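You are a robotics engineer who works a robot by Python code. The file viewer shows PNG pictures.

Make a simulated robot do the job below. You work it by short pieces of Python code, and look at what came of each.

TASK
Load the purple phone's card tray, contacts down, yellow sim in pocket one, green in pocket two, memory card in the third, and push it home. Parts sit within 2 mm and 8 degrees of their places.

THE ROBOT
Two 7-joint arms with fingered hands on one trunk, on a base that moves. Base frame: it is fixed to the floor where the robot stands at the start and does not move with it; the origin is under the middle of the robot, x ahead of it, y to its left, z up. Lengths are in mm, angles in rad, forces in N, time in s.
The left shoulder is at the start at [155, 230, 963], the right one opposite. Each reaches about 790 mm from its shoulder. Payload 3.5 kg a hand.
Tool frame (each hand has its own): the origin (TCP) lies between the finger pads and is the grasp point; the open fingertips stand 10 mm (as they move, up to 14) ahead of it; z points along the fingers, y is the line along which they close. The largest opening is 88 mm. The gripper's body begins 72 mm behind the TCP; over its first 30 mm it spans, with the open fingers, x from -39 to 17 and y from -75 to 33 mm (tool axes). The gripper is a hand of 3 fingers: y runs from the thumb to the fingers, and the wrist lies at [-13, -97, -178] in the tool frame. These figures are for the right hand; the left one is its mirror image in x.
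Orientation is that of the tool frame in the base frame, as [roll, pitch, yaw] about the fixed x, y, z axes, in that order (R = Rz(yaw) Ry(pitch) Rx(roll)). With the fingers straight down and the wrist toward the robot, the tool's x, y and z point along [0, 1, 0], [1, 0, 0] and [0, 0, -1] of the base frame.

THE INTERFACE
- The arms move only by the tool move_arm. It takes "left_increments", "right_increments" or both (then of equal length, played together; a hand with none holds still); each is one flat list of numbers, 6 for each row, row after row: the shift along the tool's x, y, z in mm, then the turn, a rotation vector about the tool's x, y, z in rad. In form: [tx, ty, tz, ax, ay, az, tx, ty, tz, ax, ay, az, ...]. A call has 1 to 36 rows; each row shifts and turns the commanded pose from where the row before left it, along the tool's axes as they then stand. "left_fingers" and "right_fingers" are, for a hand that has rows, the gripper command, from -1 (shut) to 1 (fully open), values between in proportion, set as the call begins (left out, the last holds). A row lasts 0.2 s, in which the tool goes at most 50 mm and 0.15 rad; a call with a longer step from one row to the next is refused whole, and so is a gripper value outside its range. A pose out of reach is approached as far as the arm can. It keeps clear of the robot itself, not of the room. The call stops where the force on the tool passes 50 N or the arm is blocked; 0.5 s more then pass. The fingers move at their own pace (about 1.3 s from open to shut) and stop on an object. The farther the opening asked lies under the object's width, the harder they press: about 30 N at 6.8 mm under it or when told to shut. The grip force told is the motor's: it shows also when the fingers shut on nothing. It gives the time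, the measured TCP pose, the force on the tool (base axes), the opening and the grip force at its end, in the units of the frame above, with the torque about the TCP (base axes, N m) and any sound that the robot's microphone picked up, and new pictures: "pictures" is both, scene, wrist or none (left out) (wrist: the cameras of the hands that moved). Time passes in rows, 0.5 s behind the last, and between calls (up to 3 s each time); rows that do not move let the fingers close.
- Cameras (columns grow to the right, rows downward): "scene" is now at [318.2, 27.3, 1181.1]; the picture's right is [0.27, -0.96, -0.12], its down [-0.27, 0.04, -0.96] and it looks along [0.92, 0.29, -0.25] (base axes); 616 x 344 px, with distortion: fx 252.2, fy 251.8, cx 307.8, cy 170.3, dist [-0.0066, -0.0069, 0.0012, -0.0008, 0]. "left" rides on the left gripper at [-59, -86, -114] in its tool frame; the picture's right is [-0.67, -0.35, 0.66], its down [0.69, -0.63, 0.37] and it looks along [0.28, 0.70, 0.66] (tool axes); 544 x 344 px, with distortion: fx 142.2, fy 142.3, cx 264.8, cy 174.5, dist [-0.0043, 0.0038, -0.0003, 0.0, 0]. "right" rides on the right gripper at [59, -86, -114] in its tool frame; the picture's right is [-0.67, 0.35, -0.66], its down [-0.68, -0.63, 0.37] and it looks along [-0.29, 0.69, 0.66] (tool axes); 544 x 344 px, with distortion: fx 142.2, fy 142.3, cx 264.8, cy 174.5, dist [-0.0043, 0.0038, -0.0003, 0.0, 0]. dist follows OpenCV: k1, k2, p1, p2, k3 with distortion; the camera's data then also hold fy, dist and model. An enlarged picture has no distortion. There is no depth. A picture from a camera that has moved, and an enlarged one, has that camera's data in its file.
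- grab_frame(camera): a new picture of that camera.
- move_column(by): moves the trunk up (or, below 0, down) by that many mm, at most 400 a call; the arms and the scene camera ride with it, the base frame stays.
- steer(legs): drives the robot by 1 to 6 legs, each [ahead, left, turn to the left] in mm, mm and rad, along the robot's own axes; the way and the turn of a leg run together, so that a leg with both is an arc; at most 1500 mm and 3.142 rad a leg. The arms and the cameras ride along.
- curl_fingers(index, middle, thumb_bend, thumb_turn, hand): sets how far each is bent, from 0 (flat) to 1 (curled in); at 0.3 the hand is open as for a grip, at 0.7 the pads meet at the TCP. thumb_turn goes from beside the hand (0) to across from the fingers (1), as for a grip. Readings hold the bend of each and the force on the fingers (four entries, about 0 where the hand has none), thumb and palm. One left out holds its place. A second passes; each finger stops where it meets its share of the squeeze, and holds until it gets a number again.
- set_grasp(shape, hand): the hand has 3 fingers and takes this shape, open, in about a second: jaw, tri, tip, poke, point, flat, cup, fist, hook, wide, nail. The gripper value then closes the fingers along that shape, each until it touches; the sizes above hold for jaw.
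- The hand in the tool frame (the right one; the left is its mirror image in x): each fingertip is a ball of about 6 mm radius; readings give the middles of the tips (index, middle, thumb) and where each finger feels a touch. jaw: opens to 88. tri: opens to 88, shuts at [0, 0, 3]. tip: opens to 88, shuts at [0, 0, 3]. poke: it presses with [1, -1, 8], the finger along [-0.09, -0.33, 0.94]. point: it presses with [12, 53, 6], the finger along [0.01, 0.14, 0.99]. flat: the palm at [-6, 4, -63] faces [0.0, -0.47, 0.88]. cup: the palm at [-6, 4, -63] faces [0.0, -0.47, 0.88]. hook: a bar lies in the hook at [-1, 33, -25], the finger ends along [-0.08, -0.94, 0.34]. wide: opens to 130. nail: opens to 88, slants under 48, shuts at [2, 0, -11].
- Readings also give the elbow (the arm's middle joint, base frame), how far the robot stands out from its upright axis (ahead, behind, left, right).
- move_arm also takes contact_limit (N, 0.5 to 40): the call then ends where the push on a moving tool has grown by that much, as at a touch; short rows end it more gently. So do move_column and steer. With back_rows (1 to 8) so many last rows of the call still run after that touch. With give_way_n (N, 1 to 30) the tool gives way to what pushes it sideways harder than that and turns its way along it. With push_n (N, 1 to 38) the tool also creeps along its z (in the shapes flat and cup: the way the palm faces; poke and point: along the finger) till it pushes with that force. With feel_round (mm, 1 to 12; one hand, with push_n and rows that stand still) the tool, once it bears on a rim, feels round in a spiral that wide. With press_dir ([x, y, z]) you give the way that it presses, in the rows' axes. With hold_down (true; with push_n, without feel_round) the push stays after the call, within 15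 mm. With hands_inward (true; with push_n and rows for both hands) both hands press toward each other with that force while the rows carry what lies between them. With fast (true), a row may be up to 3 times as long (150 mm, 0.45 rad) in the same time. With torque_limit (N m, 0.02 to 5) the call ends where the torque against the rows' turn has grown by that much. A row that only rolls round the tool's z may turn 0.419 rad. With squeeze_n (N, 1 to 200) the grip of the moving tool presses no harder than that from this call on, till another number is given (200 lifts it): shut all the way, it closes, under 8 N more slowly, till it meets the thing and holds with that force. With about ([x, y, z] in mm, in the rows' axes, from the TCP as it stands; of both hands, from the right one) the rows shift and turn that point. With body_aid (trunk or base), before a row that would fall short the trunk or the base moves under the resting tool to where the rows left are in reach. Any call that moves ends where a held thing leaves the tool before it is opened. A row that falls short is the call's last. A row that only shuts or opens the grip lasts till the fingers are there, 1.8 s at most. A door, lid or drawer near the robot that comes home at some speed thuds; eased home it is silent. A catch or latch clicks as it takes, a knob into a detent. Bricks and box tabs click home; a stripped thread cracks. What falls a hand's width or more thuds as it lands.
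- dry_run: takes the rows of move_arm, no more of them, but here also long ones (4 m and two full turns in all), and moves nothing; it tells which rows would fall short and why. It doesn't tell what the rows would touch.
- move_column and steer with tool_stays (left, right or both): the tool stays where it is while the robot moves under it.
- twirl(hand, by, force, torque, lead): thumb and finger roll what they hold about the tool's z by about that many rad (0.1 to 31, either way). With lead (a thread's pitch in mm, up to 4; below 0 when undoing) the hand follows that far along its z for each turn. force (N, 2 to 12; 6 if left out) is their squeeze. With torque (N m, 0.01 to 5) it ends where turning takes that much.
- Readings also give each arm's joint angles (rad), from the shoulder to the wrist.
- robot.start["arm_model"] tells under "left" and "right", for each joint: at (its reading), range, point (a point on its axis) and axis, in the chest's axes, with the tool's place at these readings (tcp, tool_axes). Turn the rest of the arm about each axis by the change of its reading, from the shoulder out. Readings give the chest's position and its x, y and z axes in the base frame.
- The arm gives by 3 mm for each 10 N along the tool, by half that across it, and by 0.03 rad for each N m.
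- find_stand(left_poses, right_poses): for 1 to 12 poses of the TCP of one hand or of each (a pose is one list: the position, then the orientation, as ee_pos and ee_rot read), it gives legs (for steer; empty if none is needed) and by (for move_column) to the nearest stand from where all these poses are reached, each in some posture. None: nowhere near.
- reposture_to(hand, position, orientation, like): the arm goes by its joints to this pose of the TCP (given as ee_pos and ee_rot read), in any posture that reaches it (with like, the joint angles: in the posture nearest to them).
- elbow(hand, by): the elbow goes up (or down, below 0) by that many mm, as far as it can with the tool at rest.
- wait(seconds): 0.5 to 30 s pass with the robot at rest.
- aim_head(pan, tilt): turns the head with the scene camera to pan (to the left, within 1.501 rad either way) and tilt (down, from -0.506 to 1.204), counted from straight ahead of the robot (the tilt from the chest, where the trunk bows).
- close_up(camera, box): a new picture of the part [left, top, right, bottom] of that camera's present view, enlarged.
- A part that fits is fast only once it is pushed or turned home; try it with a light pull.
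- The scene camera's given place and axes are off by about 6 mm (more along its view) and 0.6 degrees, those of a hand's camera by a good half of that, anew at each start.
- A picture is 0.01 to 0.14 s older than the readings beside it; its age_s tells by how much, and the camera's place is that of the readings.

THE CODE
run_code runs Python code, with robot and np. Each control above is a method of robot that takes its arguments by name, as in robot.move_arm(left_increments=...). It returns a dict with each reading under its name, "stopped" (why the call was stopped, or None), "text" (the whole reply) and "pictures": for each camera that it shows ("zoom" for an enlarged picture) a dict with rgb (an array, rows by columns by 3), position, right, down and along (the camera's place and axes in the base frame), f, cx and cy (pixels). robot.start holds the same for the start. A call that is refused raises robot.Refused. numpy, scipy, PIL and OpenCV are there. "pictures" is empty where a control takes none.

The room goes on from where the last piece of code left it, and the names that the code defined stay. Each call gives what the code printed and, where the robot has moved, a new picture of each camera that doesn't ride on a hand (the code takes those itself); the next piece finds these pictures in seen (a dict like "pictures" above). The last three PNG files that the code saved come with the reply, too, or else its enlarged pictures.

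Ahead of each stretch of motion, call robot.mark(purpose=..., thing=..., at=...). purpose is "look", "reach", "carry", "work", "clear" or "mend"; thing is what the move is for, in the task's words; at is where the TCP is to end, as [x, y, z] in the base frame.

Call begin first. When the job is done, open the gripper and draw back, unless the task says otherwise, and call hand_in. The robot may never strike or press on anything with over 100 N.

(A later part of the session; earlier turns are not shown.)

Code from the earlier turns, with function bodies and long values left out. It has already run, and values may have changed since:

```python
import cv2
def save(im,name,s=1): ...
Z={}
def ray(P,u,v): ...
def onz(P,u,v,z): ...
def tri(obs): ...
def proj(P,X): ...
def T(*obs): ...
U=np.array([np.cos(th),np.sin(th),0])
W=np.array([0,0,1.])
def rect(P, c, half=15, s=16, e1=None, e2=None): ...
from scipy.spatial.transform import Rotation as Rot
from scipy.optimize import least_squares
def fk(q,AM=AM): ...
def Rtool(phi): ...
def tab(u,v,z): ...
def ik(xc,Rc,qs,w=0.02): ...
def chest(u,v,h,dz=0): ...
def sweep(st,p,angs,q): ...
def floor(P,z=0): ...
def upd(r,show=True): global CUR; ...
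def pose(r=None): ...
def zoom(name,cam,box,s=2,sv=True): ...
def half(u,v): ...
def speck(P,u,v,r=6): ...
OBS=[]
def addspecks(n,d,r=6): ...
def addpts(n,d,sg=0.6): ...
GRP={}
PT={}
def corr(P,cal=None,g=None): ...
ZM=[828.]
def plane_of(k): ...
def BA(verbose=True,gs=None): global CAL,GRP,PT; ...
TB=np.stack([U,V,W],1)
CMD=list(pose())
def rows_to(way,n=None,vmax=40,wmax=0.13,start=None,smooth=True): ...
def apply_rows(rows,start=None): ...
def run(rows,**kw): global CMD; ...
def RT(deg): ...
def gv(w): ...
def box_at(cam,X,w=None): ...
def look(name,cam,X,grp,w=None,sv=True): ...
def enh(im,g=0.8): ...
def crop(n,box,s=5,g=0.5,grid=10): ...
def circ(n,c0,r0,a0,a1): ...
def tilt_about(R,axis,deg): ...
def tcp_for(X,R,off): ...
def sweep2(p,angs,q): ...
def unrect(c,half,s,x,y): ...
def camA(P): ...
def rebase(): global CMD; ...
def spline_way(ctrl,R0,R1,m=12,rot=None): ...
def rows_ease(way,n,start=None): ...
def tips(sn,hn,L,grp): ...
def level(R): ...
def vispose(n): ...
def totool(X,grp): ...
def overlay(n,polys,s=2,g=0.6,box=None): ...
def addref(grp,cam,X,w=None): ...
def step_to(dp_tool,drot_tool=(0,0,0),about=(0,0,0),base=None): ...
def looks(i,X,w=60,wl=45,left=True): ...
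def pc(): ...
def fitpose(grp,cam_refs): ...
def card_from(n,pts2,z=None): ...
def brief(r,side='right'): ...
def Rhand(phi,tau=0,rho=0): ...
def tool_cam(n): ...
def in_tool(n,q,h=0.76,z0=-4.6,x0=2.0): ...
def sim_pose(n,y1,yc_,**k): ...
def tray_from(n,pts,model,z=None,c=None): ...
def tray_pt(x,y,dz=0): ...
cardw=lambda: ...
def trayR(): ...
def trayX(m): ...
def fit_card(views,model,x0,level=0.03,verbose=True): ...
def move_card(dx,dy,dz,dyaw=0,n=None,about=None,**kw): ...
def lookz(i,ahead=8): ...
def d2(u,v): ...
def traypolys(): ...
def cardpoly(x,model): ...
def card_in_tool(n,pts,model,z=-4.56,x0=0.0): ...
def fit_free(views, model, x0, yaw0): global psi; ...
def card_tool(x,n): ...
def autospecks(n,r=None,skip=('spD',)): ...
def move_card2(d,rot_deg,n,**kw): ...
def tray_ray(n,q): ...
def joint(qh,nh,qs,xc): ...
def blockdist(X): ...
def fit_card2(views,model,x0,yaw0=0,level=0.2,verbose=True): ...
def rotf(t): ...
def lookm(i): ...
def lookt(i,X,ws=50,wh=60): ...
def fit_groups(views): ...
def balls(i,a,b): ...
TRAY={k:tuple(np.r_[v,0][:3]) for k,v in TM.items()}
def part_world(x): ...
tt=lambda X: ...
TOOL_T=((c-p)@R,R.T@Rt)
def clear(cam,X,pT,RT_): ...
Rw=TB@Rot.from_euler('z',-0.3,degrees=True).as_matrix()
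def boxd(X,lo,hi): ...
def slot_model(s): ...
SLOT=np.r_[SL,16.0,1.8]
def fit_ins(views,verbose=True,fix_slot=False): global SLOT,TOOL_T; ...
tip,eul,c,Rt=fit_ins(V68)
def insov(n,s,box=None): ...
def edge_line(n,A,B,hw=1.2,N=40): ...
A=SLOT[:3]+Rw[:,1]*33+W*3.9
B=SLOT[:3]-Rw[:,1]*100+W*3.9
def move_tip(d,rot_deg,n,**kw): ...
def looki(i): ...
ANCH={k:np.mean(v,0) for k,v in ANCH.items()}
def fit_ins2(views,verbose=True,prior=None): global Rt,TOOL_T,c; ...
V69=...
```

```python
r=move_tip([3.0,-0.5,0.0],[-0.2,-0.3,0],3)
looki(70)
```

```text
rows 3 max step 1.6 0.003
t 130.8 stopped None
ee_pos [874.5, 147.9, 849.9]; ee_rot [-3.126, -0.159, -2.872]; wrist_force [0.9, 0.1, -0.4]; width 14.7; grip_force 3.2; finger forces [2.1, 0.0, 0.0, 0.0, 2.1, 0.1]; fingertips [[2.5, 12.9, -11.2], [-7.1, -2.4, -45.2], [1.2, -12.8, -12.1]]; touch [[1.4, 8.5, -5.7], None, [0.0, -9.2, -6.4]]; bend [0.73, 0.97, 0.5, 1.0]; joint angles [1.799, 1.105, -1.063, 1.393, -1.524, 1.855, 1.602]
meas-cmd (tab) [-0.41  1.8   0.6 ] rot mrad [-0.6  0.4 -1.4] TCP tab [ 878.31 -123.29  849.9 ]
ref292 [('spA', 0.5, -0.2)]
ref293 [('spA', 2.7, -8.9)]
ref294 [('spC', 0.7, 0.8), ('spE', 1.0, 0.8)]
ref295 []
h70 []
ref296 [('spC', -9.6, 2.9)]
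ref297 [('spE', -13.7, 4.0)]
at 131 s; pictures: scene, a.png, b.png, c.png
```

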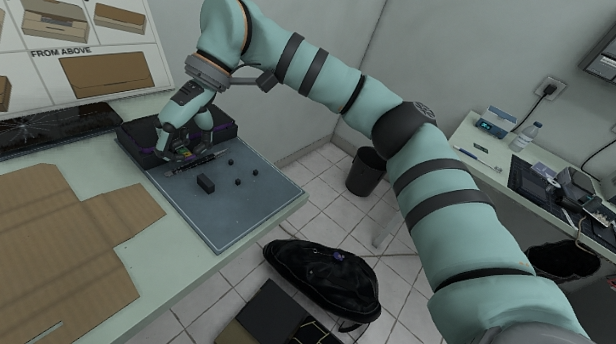

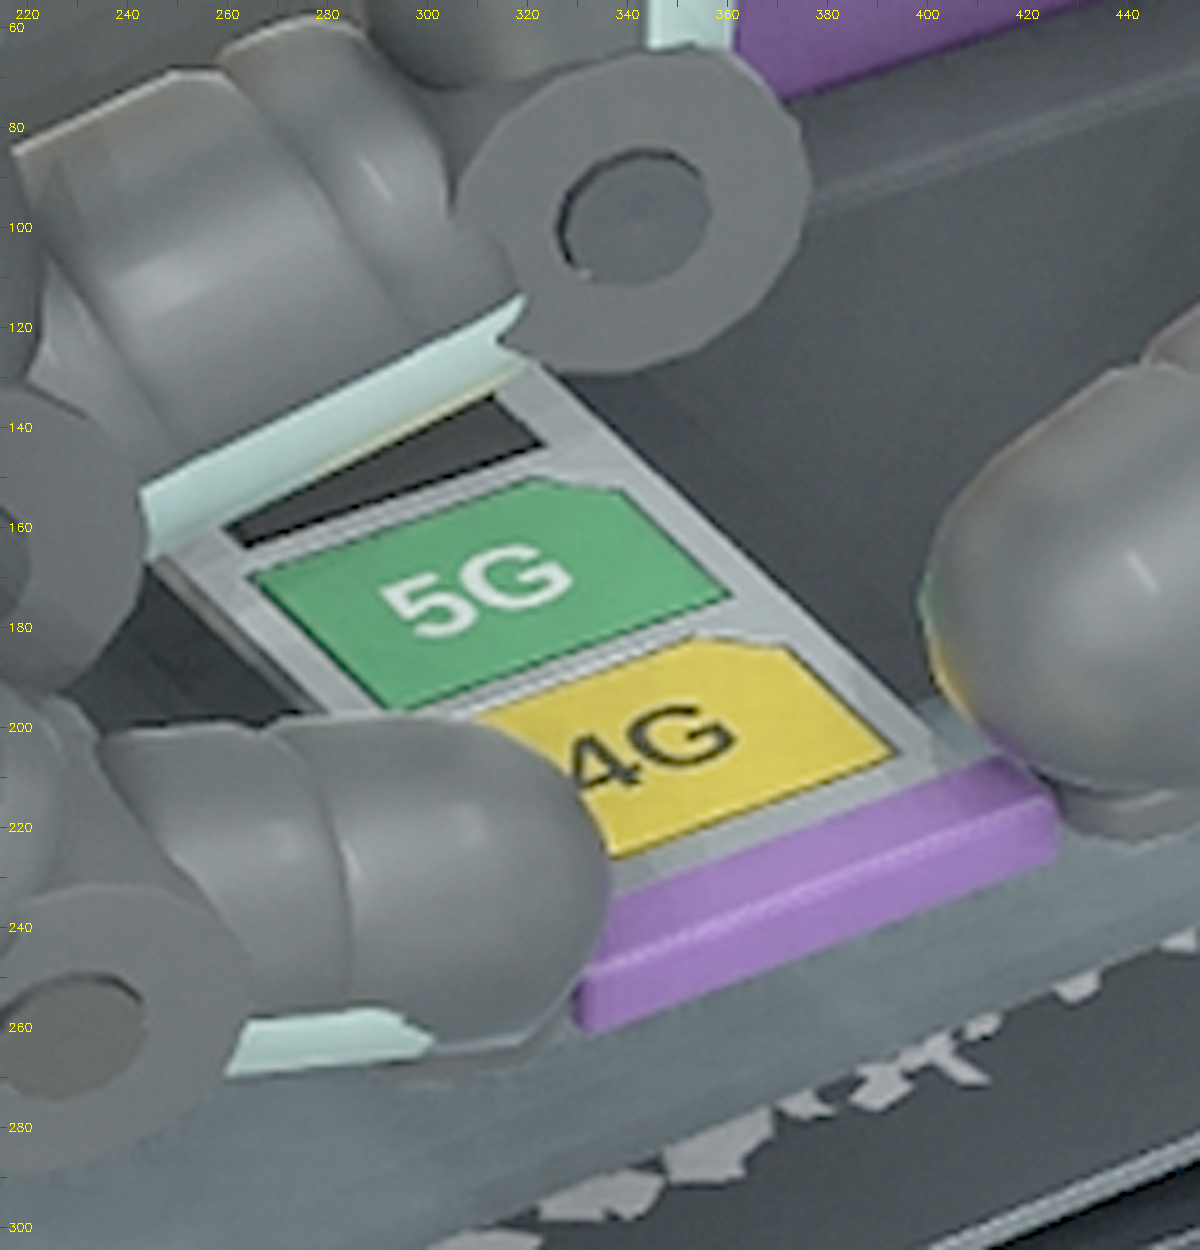

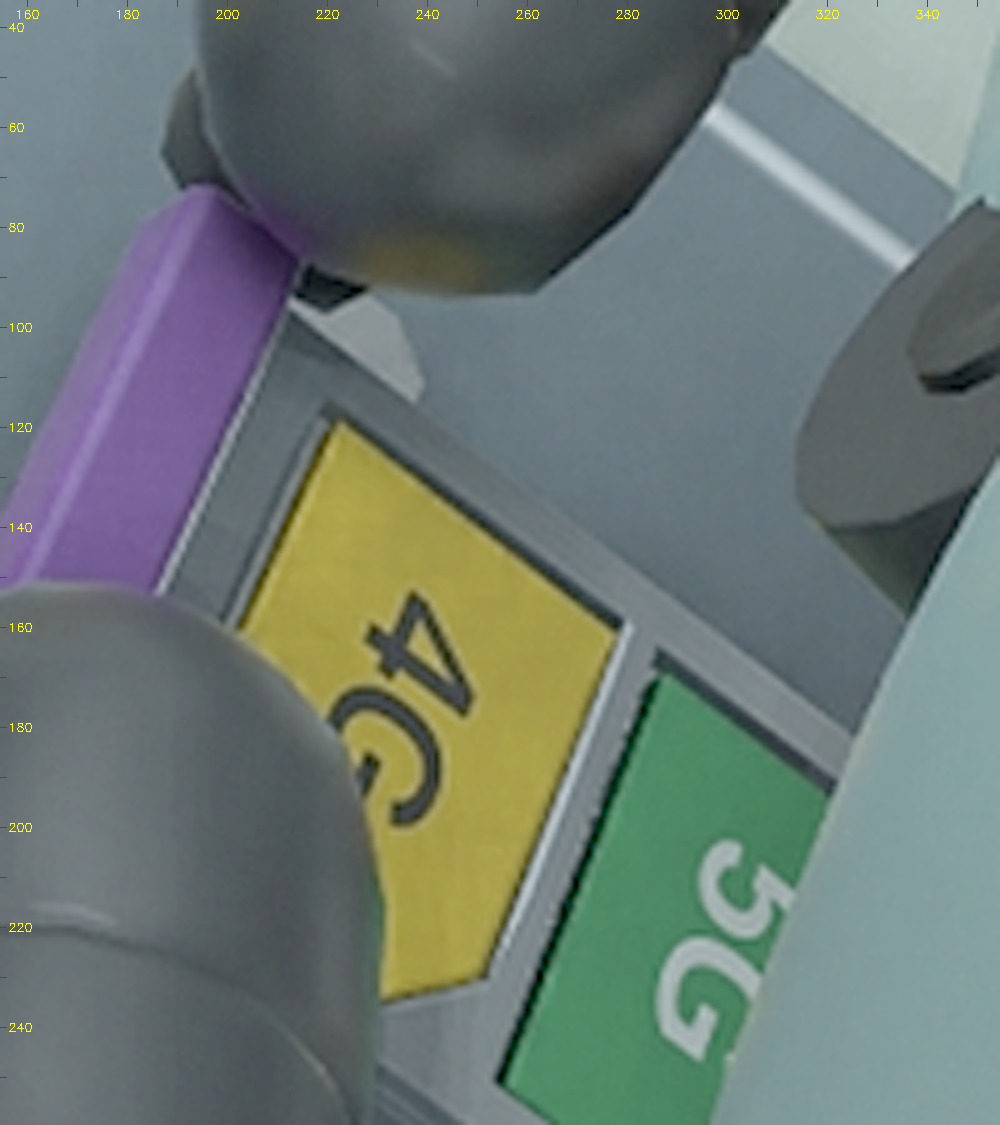

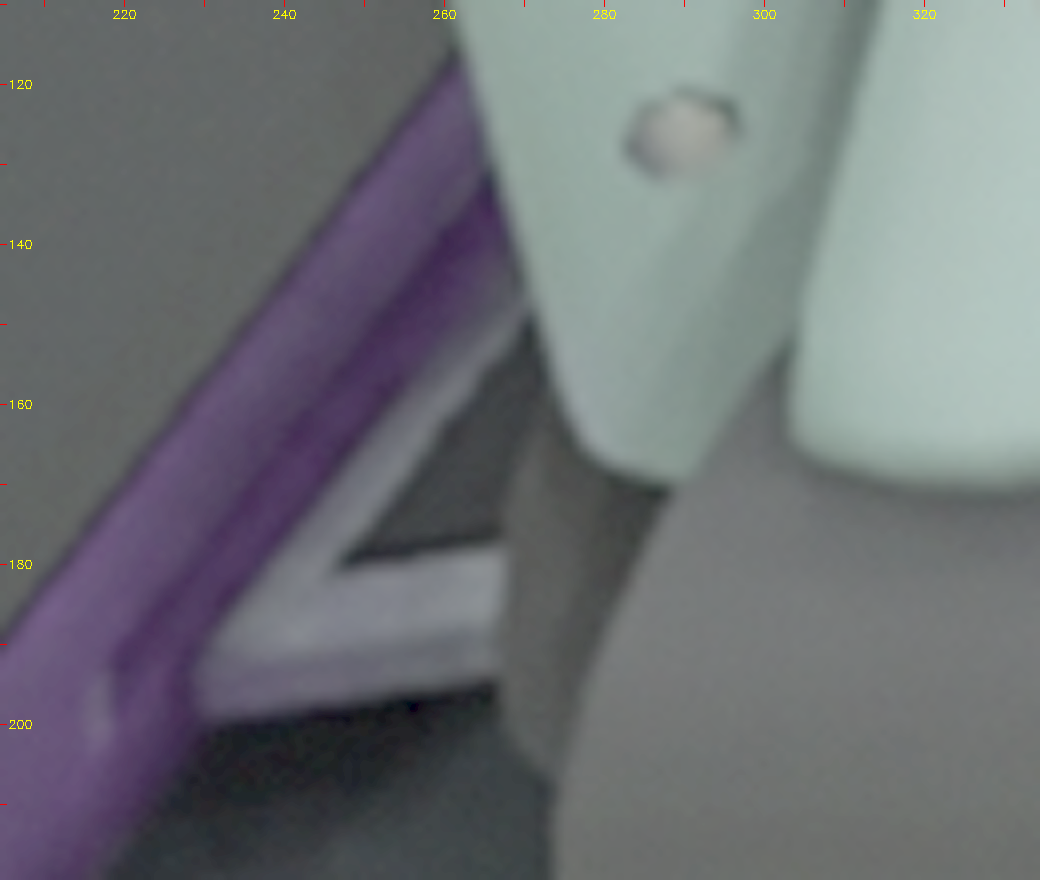

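```python
def track(n0,n1,q,guess,r=7,sr=4):
    A=Z[n0]['rgb'].astype(np.float32);B=Z[n1]['rgb'].astype(np.float32);best=None
    T=cv2.getRectSubPix(A,(2*r+1,2*r+1),(float(q[0]),float(q[1])));T=T-T.mean()
    def sc(dx,dy):
        P=cv2.getRectSubPix(B,(2*r+1,2*r+1),(float(q[0]+dx),float(q[1]+dy)));P=P-P.mean();return (P*T).sum()/np.sqrt((P*P).sum()*(T*T).sum())
    g=np.array(guess,float)
    for st,k in ((1,sr),(0.25,4),(0.08,3)):
        c_=max(((sc(g[0]+i*st,g[1]+j*st),i,j) for i in range(-k,k+1) for j in range(-k,k+1)));g=g+np.array(c_[1:])*st
    return g,c_[0]
def carry_pts(V,i0,i1,guess,skip=()):
    out={}
    for cam in 'shl':
        sp_,tp_=V[f'{cam}{i0}'];n0,n1=f'{cam}{i0}',f'{cam}{i1}';ns={};nt={};sh=[]
        for k,q in tp_.items():
            if isinstance(k,tuple) or (cam,k) in skip: continue
            g,s=track(n0,n1,q,guess[cam]);print(cam,k,g.round(2),round(float(s),3),end='; ')
            if s>0.9: nt[k]=tuple(np.array(q)+g);sh.append(g)
        for k,q in tp_.items():
            if isinstance(k,tuple) and (cam,k) not in skip and sh: nt[k]=tuple(np.array(q)+np.mean(sh,0))
        if sp_:
            g,s=track(n0,n1,np.array(sp_['TL'])+[-6,0],(0,0),r=9);print('slot',g.round(2),round(float(s),3),end='')
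            ns={k:tuple(np.array(q)+g) for k,q in sp_.items()}
        print();out[n1]=(ns,nt)
    return out
V70=carry_pts(V69,69,70,{'s':(-3.7,-11),'h':(-12.5,47),'l':(-14.8,0.3)})
print(V70['l70'])
tip,eul=fit_ins2(V70)
save(insov('l70',8,(205,110,335,220)),'a.png')
```

```text
s b2FL [ -3.29 -10.5 ] 0.981; s b2NR [ -3.95 -10.92] 0.987; s b1NR [ -4.04 -11.17] 0.967; s MNR [ -4.03 -10.34] 0.982; s MNL [ -3.7 -10.5] 0.977; s cbNL [ -3.62 -11.5 ] 0.982; s cbNR [ -4.62 -11.33] 0.977; 
h cNL [-11.92  46.67] 0.992; h b1NL [-11.92  46.91] 0.971; h b1FL [-12.25  46.83] 0.987; h b2NL [-12.41  46.83] 0.991; h b2NR [-12.16  47.  ] 0.996; 
l FL [-12.38  -1.04] 0.839; l FLb [-11.63  -2.12] 0.74; l MFL [-14.22  -0.03] 0.913; slot [-0.58 -0.34] 0.98
({'TL': (np.float64(217.42), np.float64(193.16)), 'BL': (np.float64(217.92), np.float64(202.66)), 'TR': (np.float64(275.72), np.float64(118.16))}, {'MFL': (np.float64(244.78), np.float64(181.27)), ('FL', 'FR'): (np.float64(270.28), np.float64(138.97)), ('FL', 'LN'): (np.float64(268.78), np.float64(186.97))})
tip vs slot [-1.45 -0.43 -0.46] sd [0.12 0.15 0.16] roll,pitch,yaw [-0.03  0.87 -0.01] sd [0.45 0.28 0.22]
tray in tool [-0.29 -0.14 -4.79] [1.1 0.7 1.7]
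{('s70', 't', 'b2FL'): [-2.0, -1.6], ('s70', 't', 'b2NR'): [0.9, -1.0], ('s70', 't', 'b1NR'): [1.3, -0.7], ('s70', 't', 'MNR'): [1.2, -0.5], ('s70', 't', 'MNL'): [-0.6, 0.2], ('s70', 't', 'cbNL'): [-0.1, 1.6], ('s70', 't', 'cbNR'): [1.9, 1.3], ('s70', 't', ('FR', 'RN')): [-0.5], ('h70', 't', 'cNL'): [0.2, -0.6], ('h70', 't', 'b1NL'): [0.9, -1.2], ('h70', 't', 'b1FL'): [-0.4, 1.1], ('h70', 't', 'b2NL'): [0.5, -0.6], ('h70', 't', 'b2NR'): [-0.4, -0.2], ('h70', 't', ('FL', 'LN')): [1.4], ('l70', 'TL'): [0.2, 0.3], ('l70', 'BL'): [-0.1, -0.2], ('l70', 'TR'): [0.3, -0.3], ('l70', 't', 'MFL'): [-2.2, 1.4], ('l70', 't', ('FL', 'FR')): [-0.1], ('l70', 't', ('FL', 'LN')): [0.4], ('ref292', 'spA'): [-0.1, 0.2], ('ref293', 'spA'): [-0.1, 0.0], ('ref294', 'spC'): [-0.1, -0.0], ('ref294', 'spE'): [-0.1, -0.2], ('ref296', 'spC'): [0.0, -0.0], ('ref297', 'spE'): [0.1, 0.3]}
at 131 s; pictures: a.png
```

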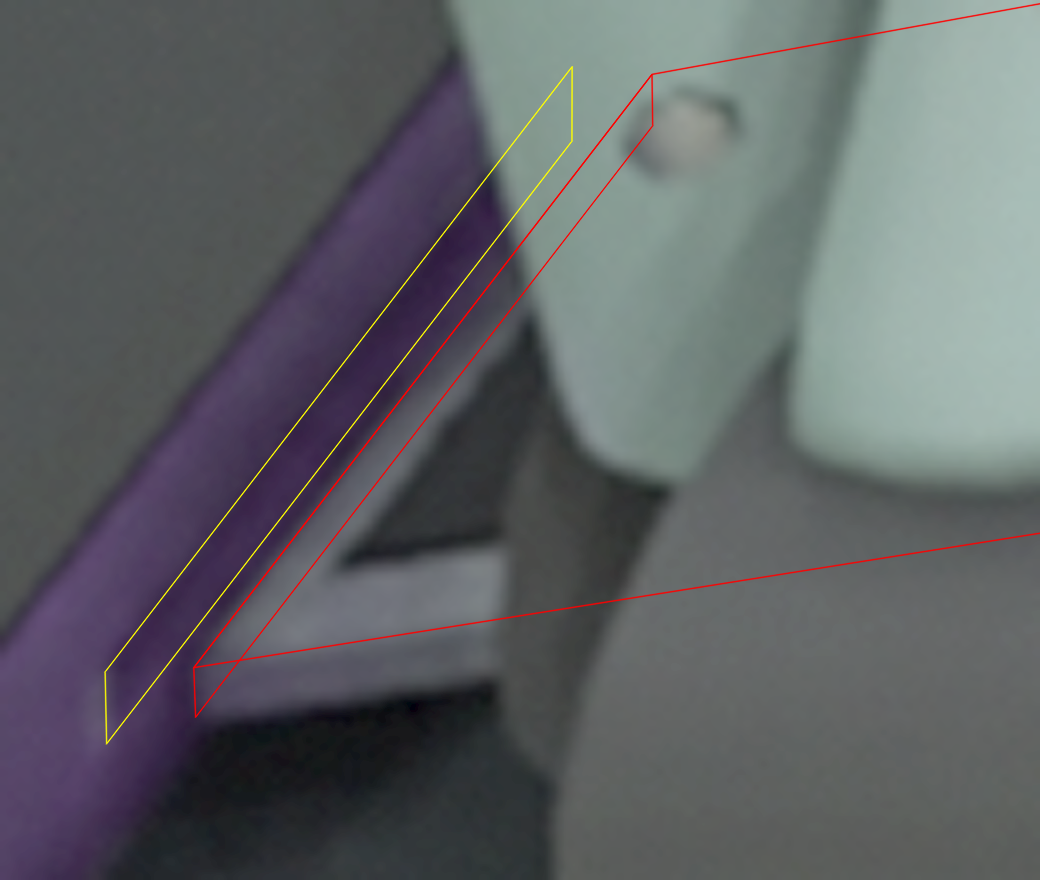

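```python
sh=np.array([-14.22,-0.03]);V70['l70'][1].update({'FL':tuple(np.array((242.5,192.3))+sh),'FLb':tuple(np.array((243,199.7))+sh)})
tip,eul=fit_ins2(V70,verbose=False)
robot.mark(purpose='work',thing='card tray',at=[float(a) for a in pose()[0]+Rw@np.array([29,0.3,0.3])])
r=move_tip([2.3,-tip[1],-tip[2]],[0,0,0],3,contact_limit=2)
looki(71)
```

```text
tip vs slot [-1.44 -0.43 -0.46] sd [0.1  0.15 0.15] roll,pitch,yaw [ 0.01  0.86 -0.01] sd [0.44 0.27 0.21]
tray in tool [-0.31 -0.14 -4.78] [1.1 0.7 1.7]
rows 3 max step 1.3 0.0
t 131.7 stopped None
ee_pos [877.7, 147.5, 850.3]; ee_rot [-3.123, -0.158, -2.87]; wrist_force [0.2, 0.7, 0.6]; width 14.7; grip_force 2.9; finger forces [2.0, 0.1, 0.0, 0.1, 2.2, 0.1]; fingertips [[2.5, 12.9, -11.2], [-7.1, -2.4, -45.2], [1.2, -12.8, -12.1]]; touch [[1.2, 9.1, -6.6], None, [-0.6, -9.1, -6.1]]; bend [0.73, 0.97, 0.5, 1.0]; joint angles [1.808, 1.096, -1.066, 1.375, -1.527, 1.864, 1.593]
meas-cmd (tab) [ 0.63 -1.77 -0.06] rot mrad [-3.  -0.9  2.5] TCP tab [ 881.24 -124.64  850.3 ]
ref301 [('spA', 0.2, 0.8)]
ref302 [('spA', 2.7, -8.7)]
ref303 [('spC', 0.4, 1.5), ('spE', 0.7, 1.3)]
ref304 []
h71 []
ref305 [('spC', -9.8, 7.7)]
ref306 [('spE', -14.4, 11.6)]
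at 132 s; pictures: scene, a.png, b.png, c.png
```

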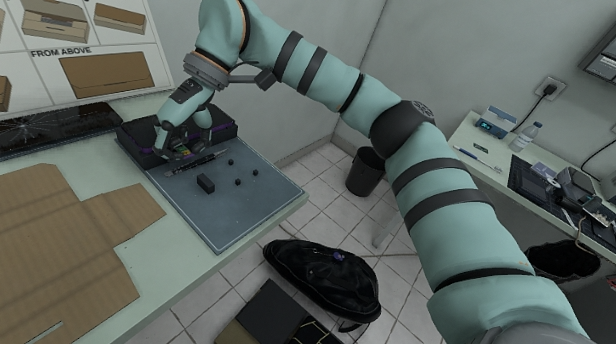

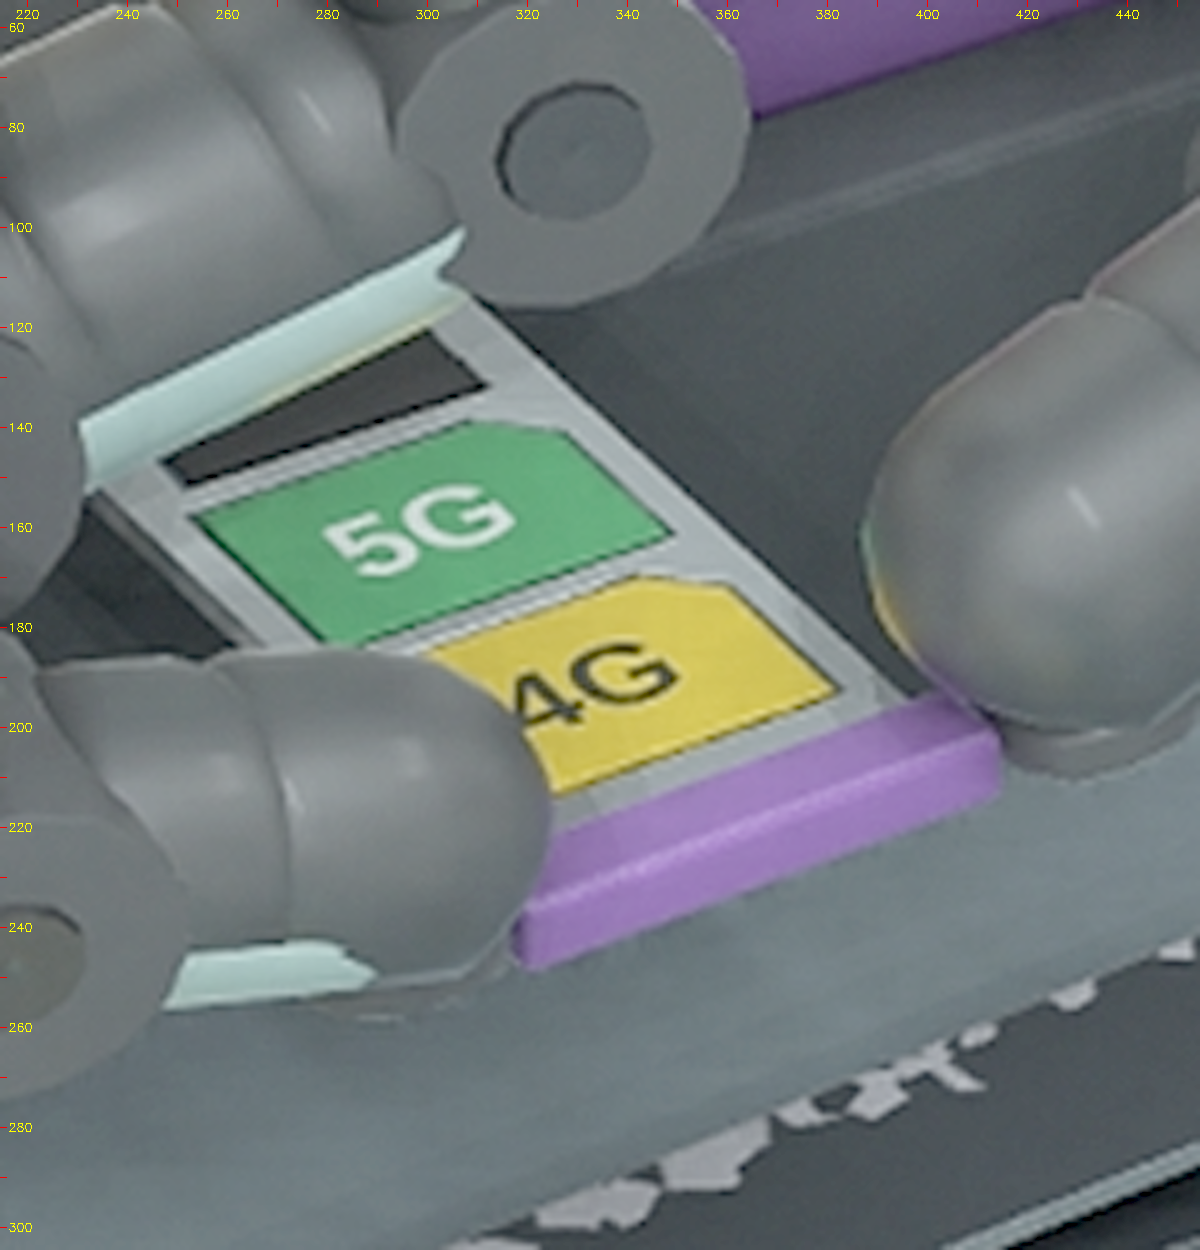

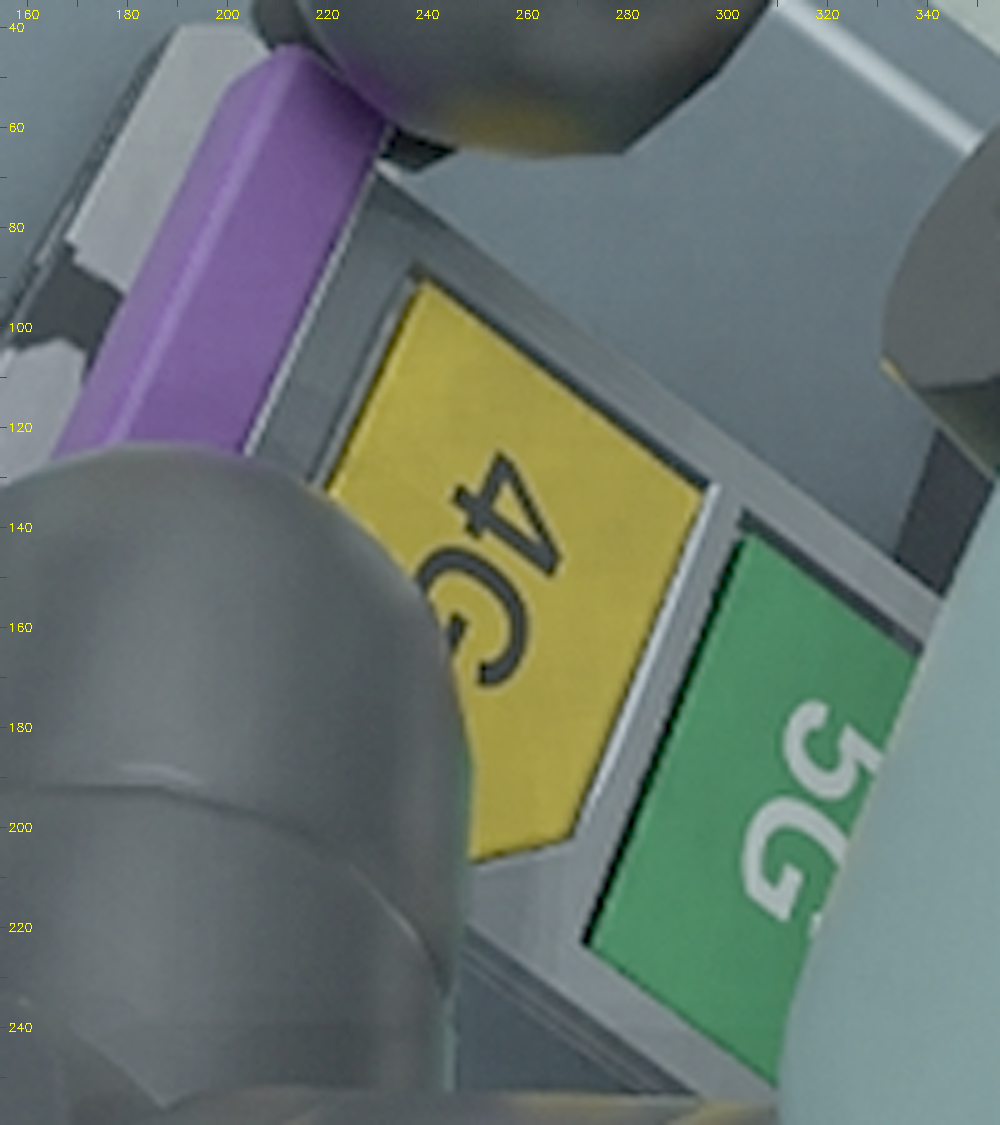

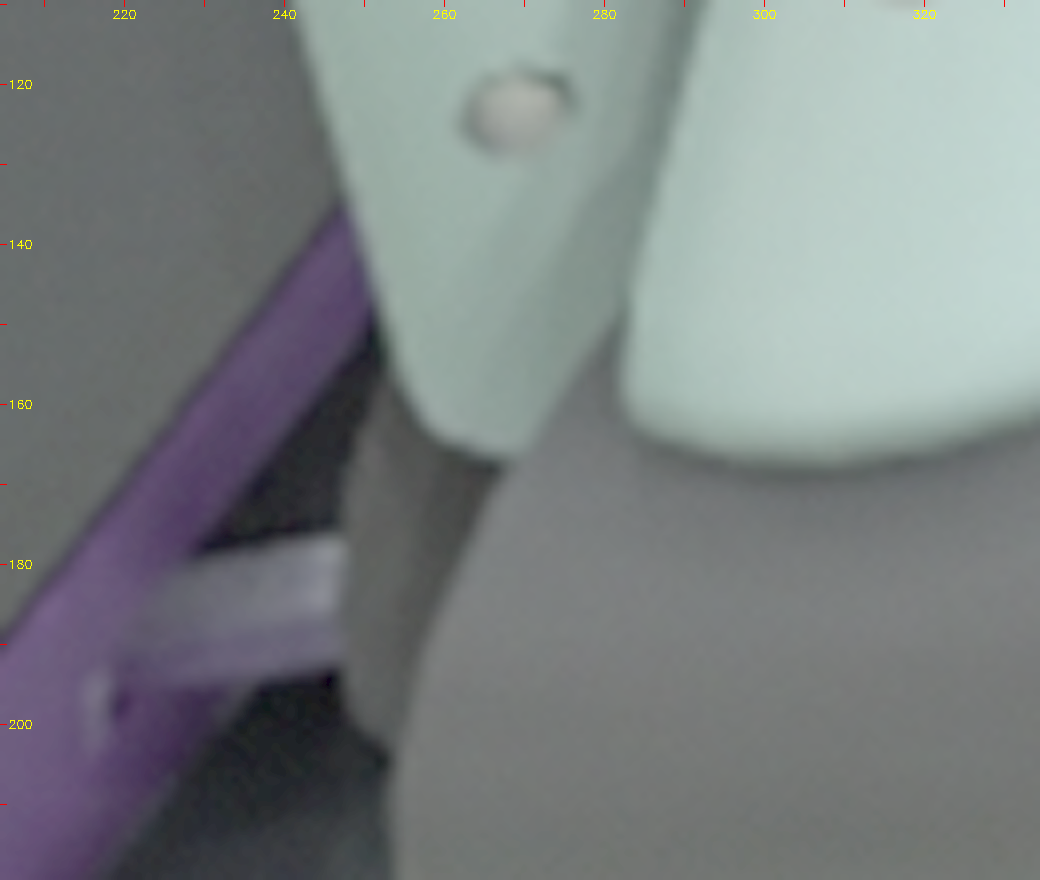

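```python
Vt=carry_pts(V70,70,71,{'s':(-11.5,-12),'h':(18,-27.5),'l':(-20,-2)},skip=[('l','FL'),('l','FLb'),('l','MFL')])
Vt['l71']=({k:tuple(np.array(q)+[-0.3,0.2]) for k,q in V70['l70'][0].items()},{('FL','LN'):(245,184.7),('FLb','LNb'):(244,192.7),('MFL','MNL'):(244,176.5)})
V71=Vt
tip,eul=fit_ins2(V71)
save(insov('l71',8,(205,110,335,220)),'a.png')
```

```text
s b2FL [-11.75 -12.08] 0.974; s b2NR [-11.58 -12.25] 0.987; s b1NR [-11.58 -12.58] 0.974; s MNR [-11.58 -11.75] 0.98; s MNL [-12.09 -12.5 ] 0.938; s cbNL [-12.   -13.17] 0.98; s cbNR [-11.5  -12.58] 0.994; 
h cNL [ 17.83 -27.83] 0.963; h b1NL [ 17.25 -28.  ] 0.964; h b1FL [ 17.17 -27.83] 0.992; h b2NL [ 17.17 -27.92] 0.989; h b2NR [ 17.25 -27.92] 0.994; 
slot [-0.67  1.08] 0.957
tip vs slot [ 1.53 -0.16  0.68] sd [0.14 0.15 0.16] roll,pitch,yaw [0.28 1.04 0.2 ] sd [0.45 0.29 0.22]
tray in tool [-0.17  1.29 -5.66] [1.5 1.1 1.8]
{('s71', 't', 'b2FL'): [-2.2, -1.9], ('s71', 't', 'b2NR'): [0.6, -0.9], ('s71', 't', 'b1NR'): [1.0, -0.8], ('s71', 't', 'MNR'): [0.8, -0.6], ('s71', 't', 'MNL'): [-0.4, 0.4], ('s71', 't', 'cbNL'): [0.1, 1.3], ('s71', 't', 'cbNR'): [1.5, 1.2], ('s71', 't', ('FR', 'RN')): [-1.0], ('h71', 't', 'cNL'): [-0.2, -0.5], ('h71', 't', 'b1NL'): [1.0, -0.9], ('h71', 't', 'b1FL'): [-0.2, 1.0], ('h71', 't', 'b2NL'): [0.6, -0.6], ('h71', 't', 'b2NR'): [-0.4, 0.1], ('h71', 't', ('FL', 'LN')): [1.3], ('l71', 'TL'): [0.1, 0.4], ('l71', 'BL'): [-0.2, -0.1], ('l71', 'TR'): [0.3, -0.4], ('l71', 't', ('FL', 'LN')): [-0.8], ('l71', 't', ('FLb', 'LNb')): [0.6], ('l71', 't', ('MFL', 'MNL')): [-1.2], ('ref301', 'spA'): [0.1, 0.2], ('ref302', 'spA'): [-0.2, -0.1], ('ref303', 'spC'): [-0.1, -0.0], ('ref303', 'spE'): [-0.1, -0.1], ('ref305', 'spC'): [-0.3, -0.0], ('ref306', 'spE'): [0.2, -0.0]}
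at 132 s; pictures: a.png
```

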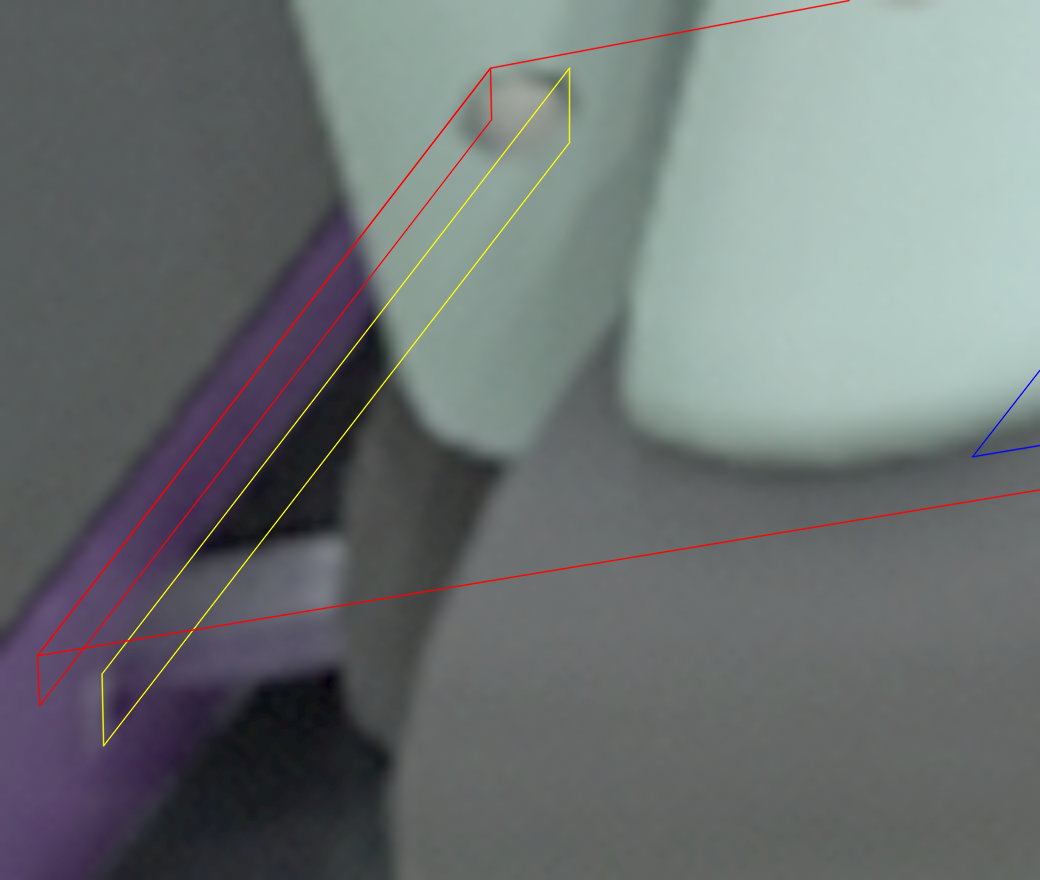

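```python
rebase();p,R=CMD;t=p+R@(TOOL_T[0]+TOOL_T[1]@np.array([39.5,0,-0.65]));Rr=Rot.from_rotvec(Rw@np.radians([-0.2,-0.5,-0.1])).as_matrix()
way=[(t+Rw@np.array([2.5,0.1,-0.65])+Rr@(p-t),Rr@R),(t+Rw@np.array([9,0.1,-0.7])+Rr@(p-t),Rr@R)]
r=run(rows_to(way,n=6),contact_limit=2.5)
looki(72)
```

```text
t 133.2 stopped None
ee_pos [886.0, 152.4, 848.8]; ee_rot [-3.121, -0.149, -2.873]; wrist_force [0.2, 0.5, -0.2]; width 14.7; grip_force 3.0; finger forces [2.0, 0.1, 0.1, 0.0, 2.3, 0.0]; fingertips [[2.5, 12.9, -11.2], [-7.1, -2.4, -45.2], [1.2, -12.8, -12.1]]; touch [[1.0, 9.4, -6.0], None, [-0.1, -8.9, -5.3]]; bend [0.73, 0.97, 0.5, 1.0]; joint angles [1.817, 1.073, -1.075, 1.335, -1.538, 1.862, 1.573]
meas-cmd (tab) [ 0.36  2.05 -0.45] rot mrad [ 1.2 -0.2 -0.9] TCP tab [ 890.63 -122.47  848.8 ]
ref310 [('spA', 0.1, 0.6)]
ref311 [('spA', 2.5, -8.8)]
ref312 [('spC', 0.3, 1.4), ('spE', 0.6, 1.3)]
ref313 []
h72 []
ref314 [('spC', -1.2, 3.8)]
ref315 [('spE', 0.6, 2.9)]
at 133 s; pictures: scene, a.png, b.png, c.png
```

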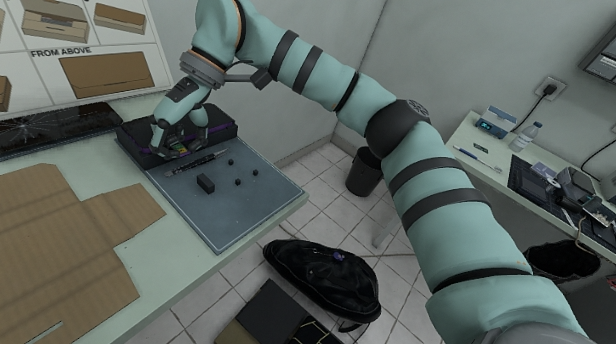

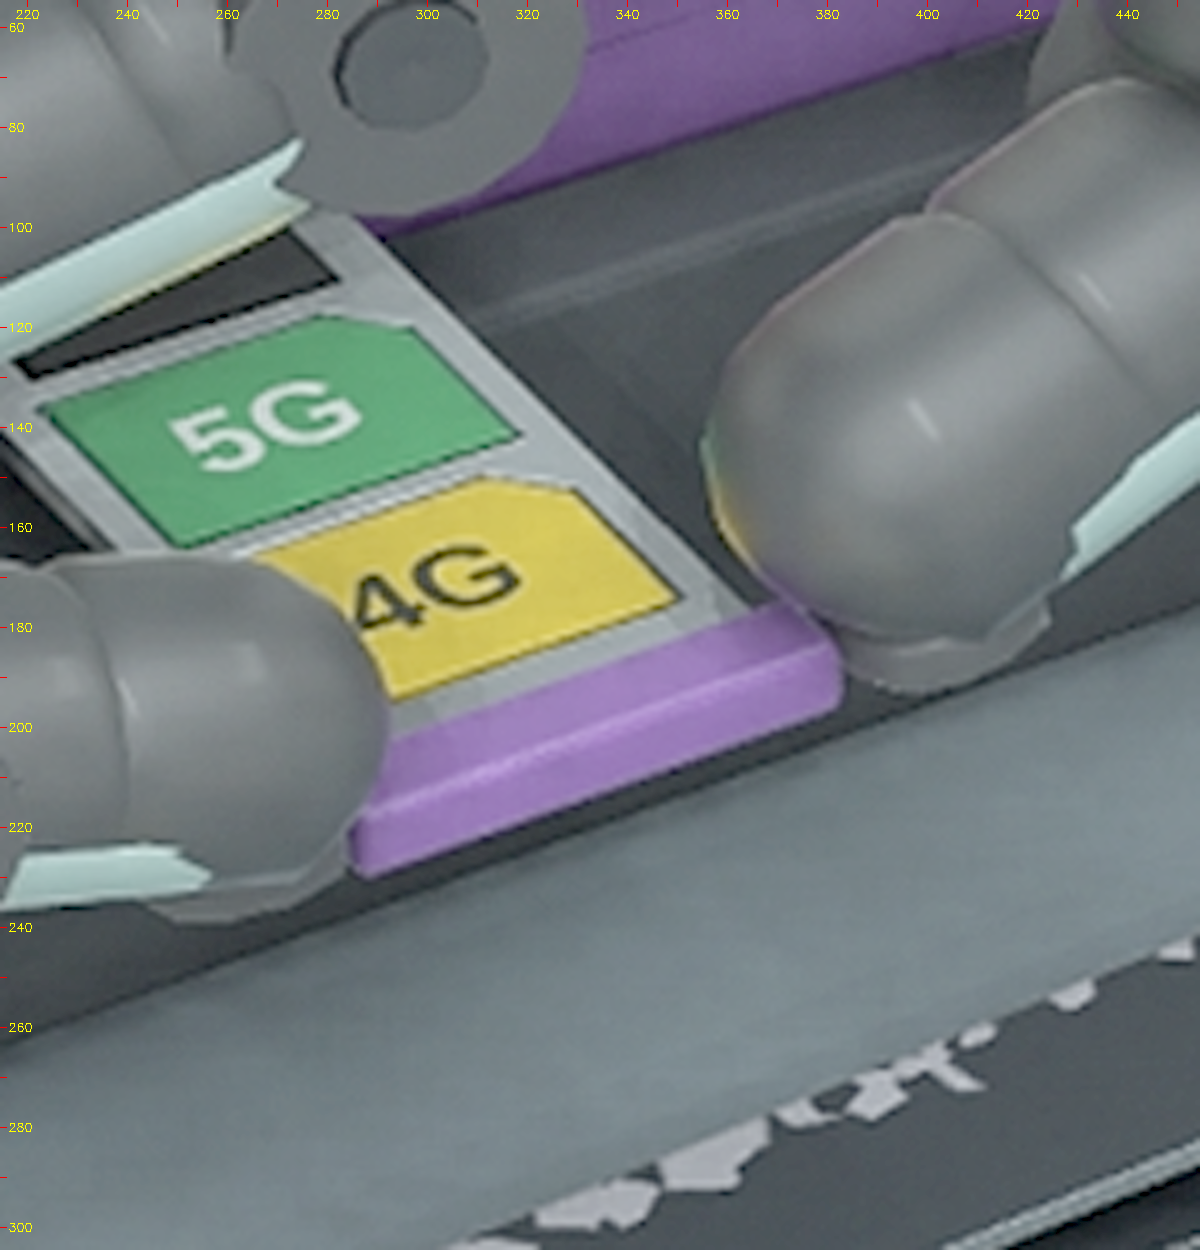

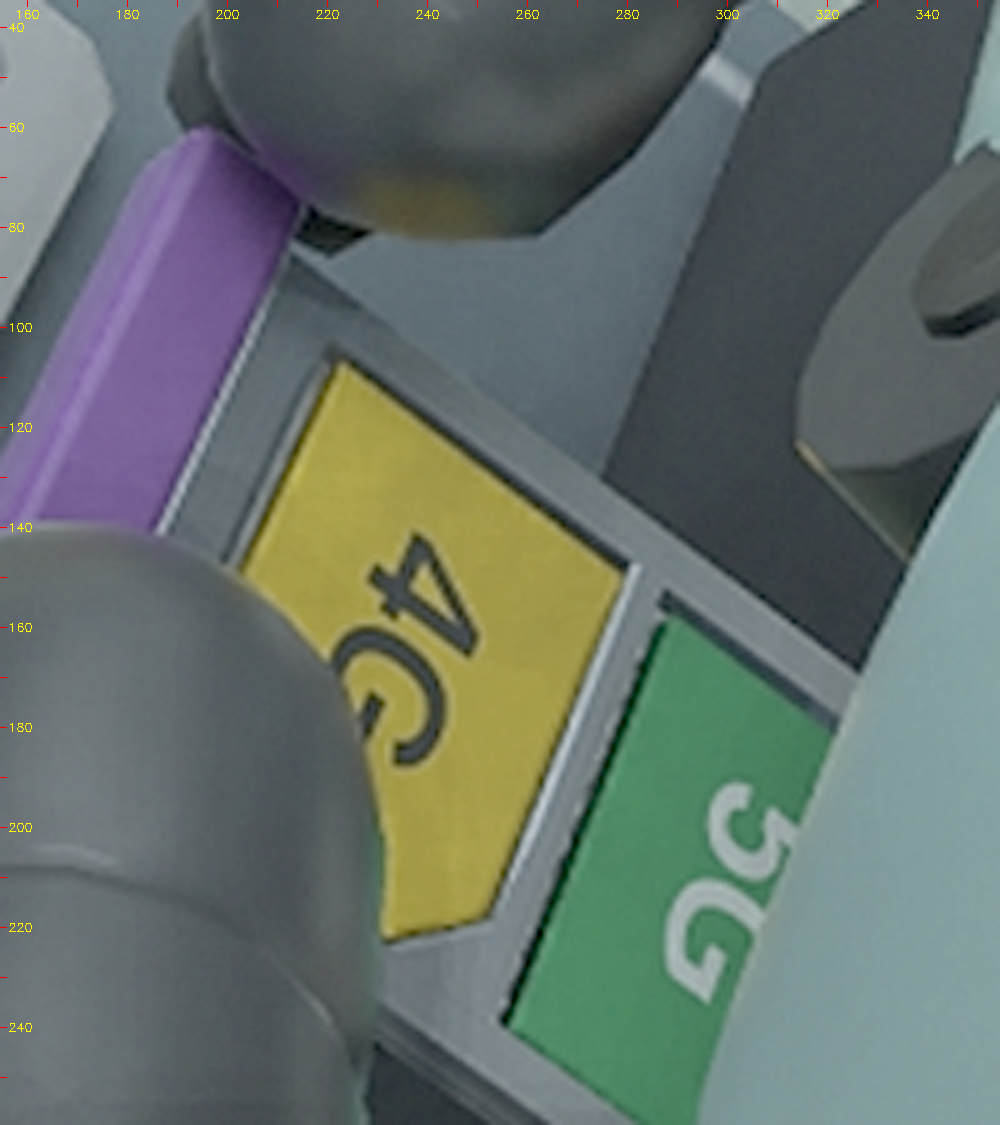

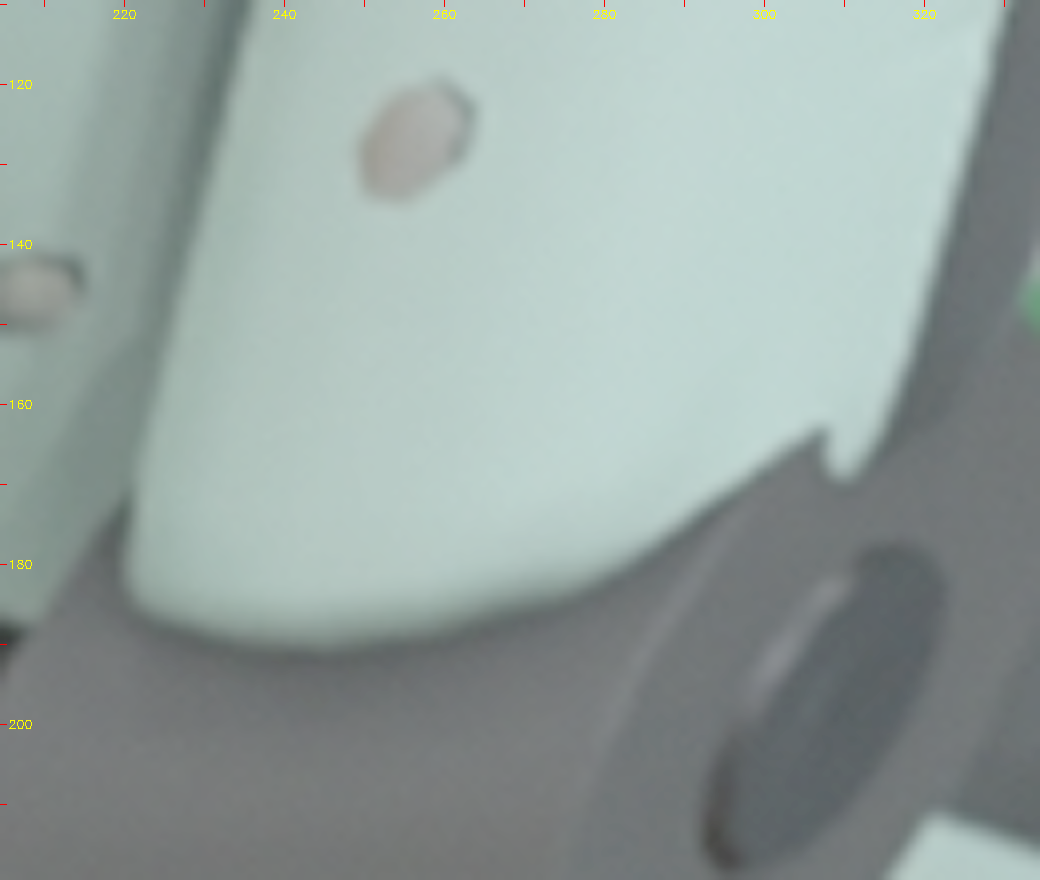

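```python
V71b=dict(V71);V71b['l71']=({}, {})
V72=carry_pts(V71b,71,72,{'s':(-31,-20),'h':(-16,17),'l':(0,0)});V72.pop('l72')
tip,eul=fit_ins2(V72,verbose=False)
look('s72w','scene',SLOT[:3]-Rw[:,0]*15-Rw[:,1]*15,'S72',w=90,sv=False);look('h72w','right',SLOT[:3]-Rw[:,0]*18-Rw[:,1]*28,'R72',w=80,sv=False)
def gridov(n):
    pl=[]
    for dz,col in ((-4.3,(255,255,0)),(4.2,(0,255,255))): pl.append(([SLOT[:3]+Rw[:,1]*35+W*dz,SLOT[:3]-Rw[:,1]*70+W*dz],col))
    pl.append(([SLOT[:3]+Rw[:,1]*35-W*4.3-Rw[:,0]*5,SLOT[:3]-Rw[:,1]*70-W*4.3-Rw[:,0]*5],(255,0,0)))
    return overlay(n,pl,2)
save(gridov('s72w'),'a.png');save(gridov('h72w'),'b.png');save(gridov('s62p'),'c.png')
```

```text
s b2FL [-30.25 -21.5 ] 0.966; s b2NR [-30.66 -19.83] 0.987; s b1NR [-31.67 -18.5 ] 0.988; s MNR [-29.33 -21.17] 0.969; s MNL [-30.17 -21.08] 0.876; s cbNL [-32.59 -19.33] 0.86; s cbNR [-32.   -19.25] 0.728; 
h cNL [-17.08  16.34] 0.955; h b1NL [-16.67  16.25] 0.969; h b1FL [-15.92  16.33] 0.967; h b2NL [-15.83  16.25] 0.977; h b2NR [-16.17  16.08] 0.98; 

tip vs slot [10.29  0.18 -0.03] sd [0.16 0.18 0.27] roll,pitch,yaw [-0.85 -1.01 -0.33] sd [0.59 0.47 0.32]
tray in tool [ 0.28 -0.22 -4.92] [ 1.  -0.7  1.4]
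at 133 s; pictures: a.png, b.png, c.png
```

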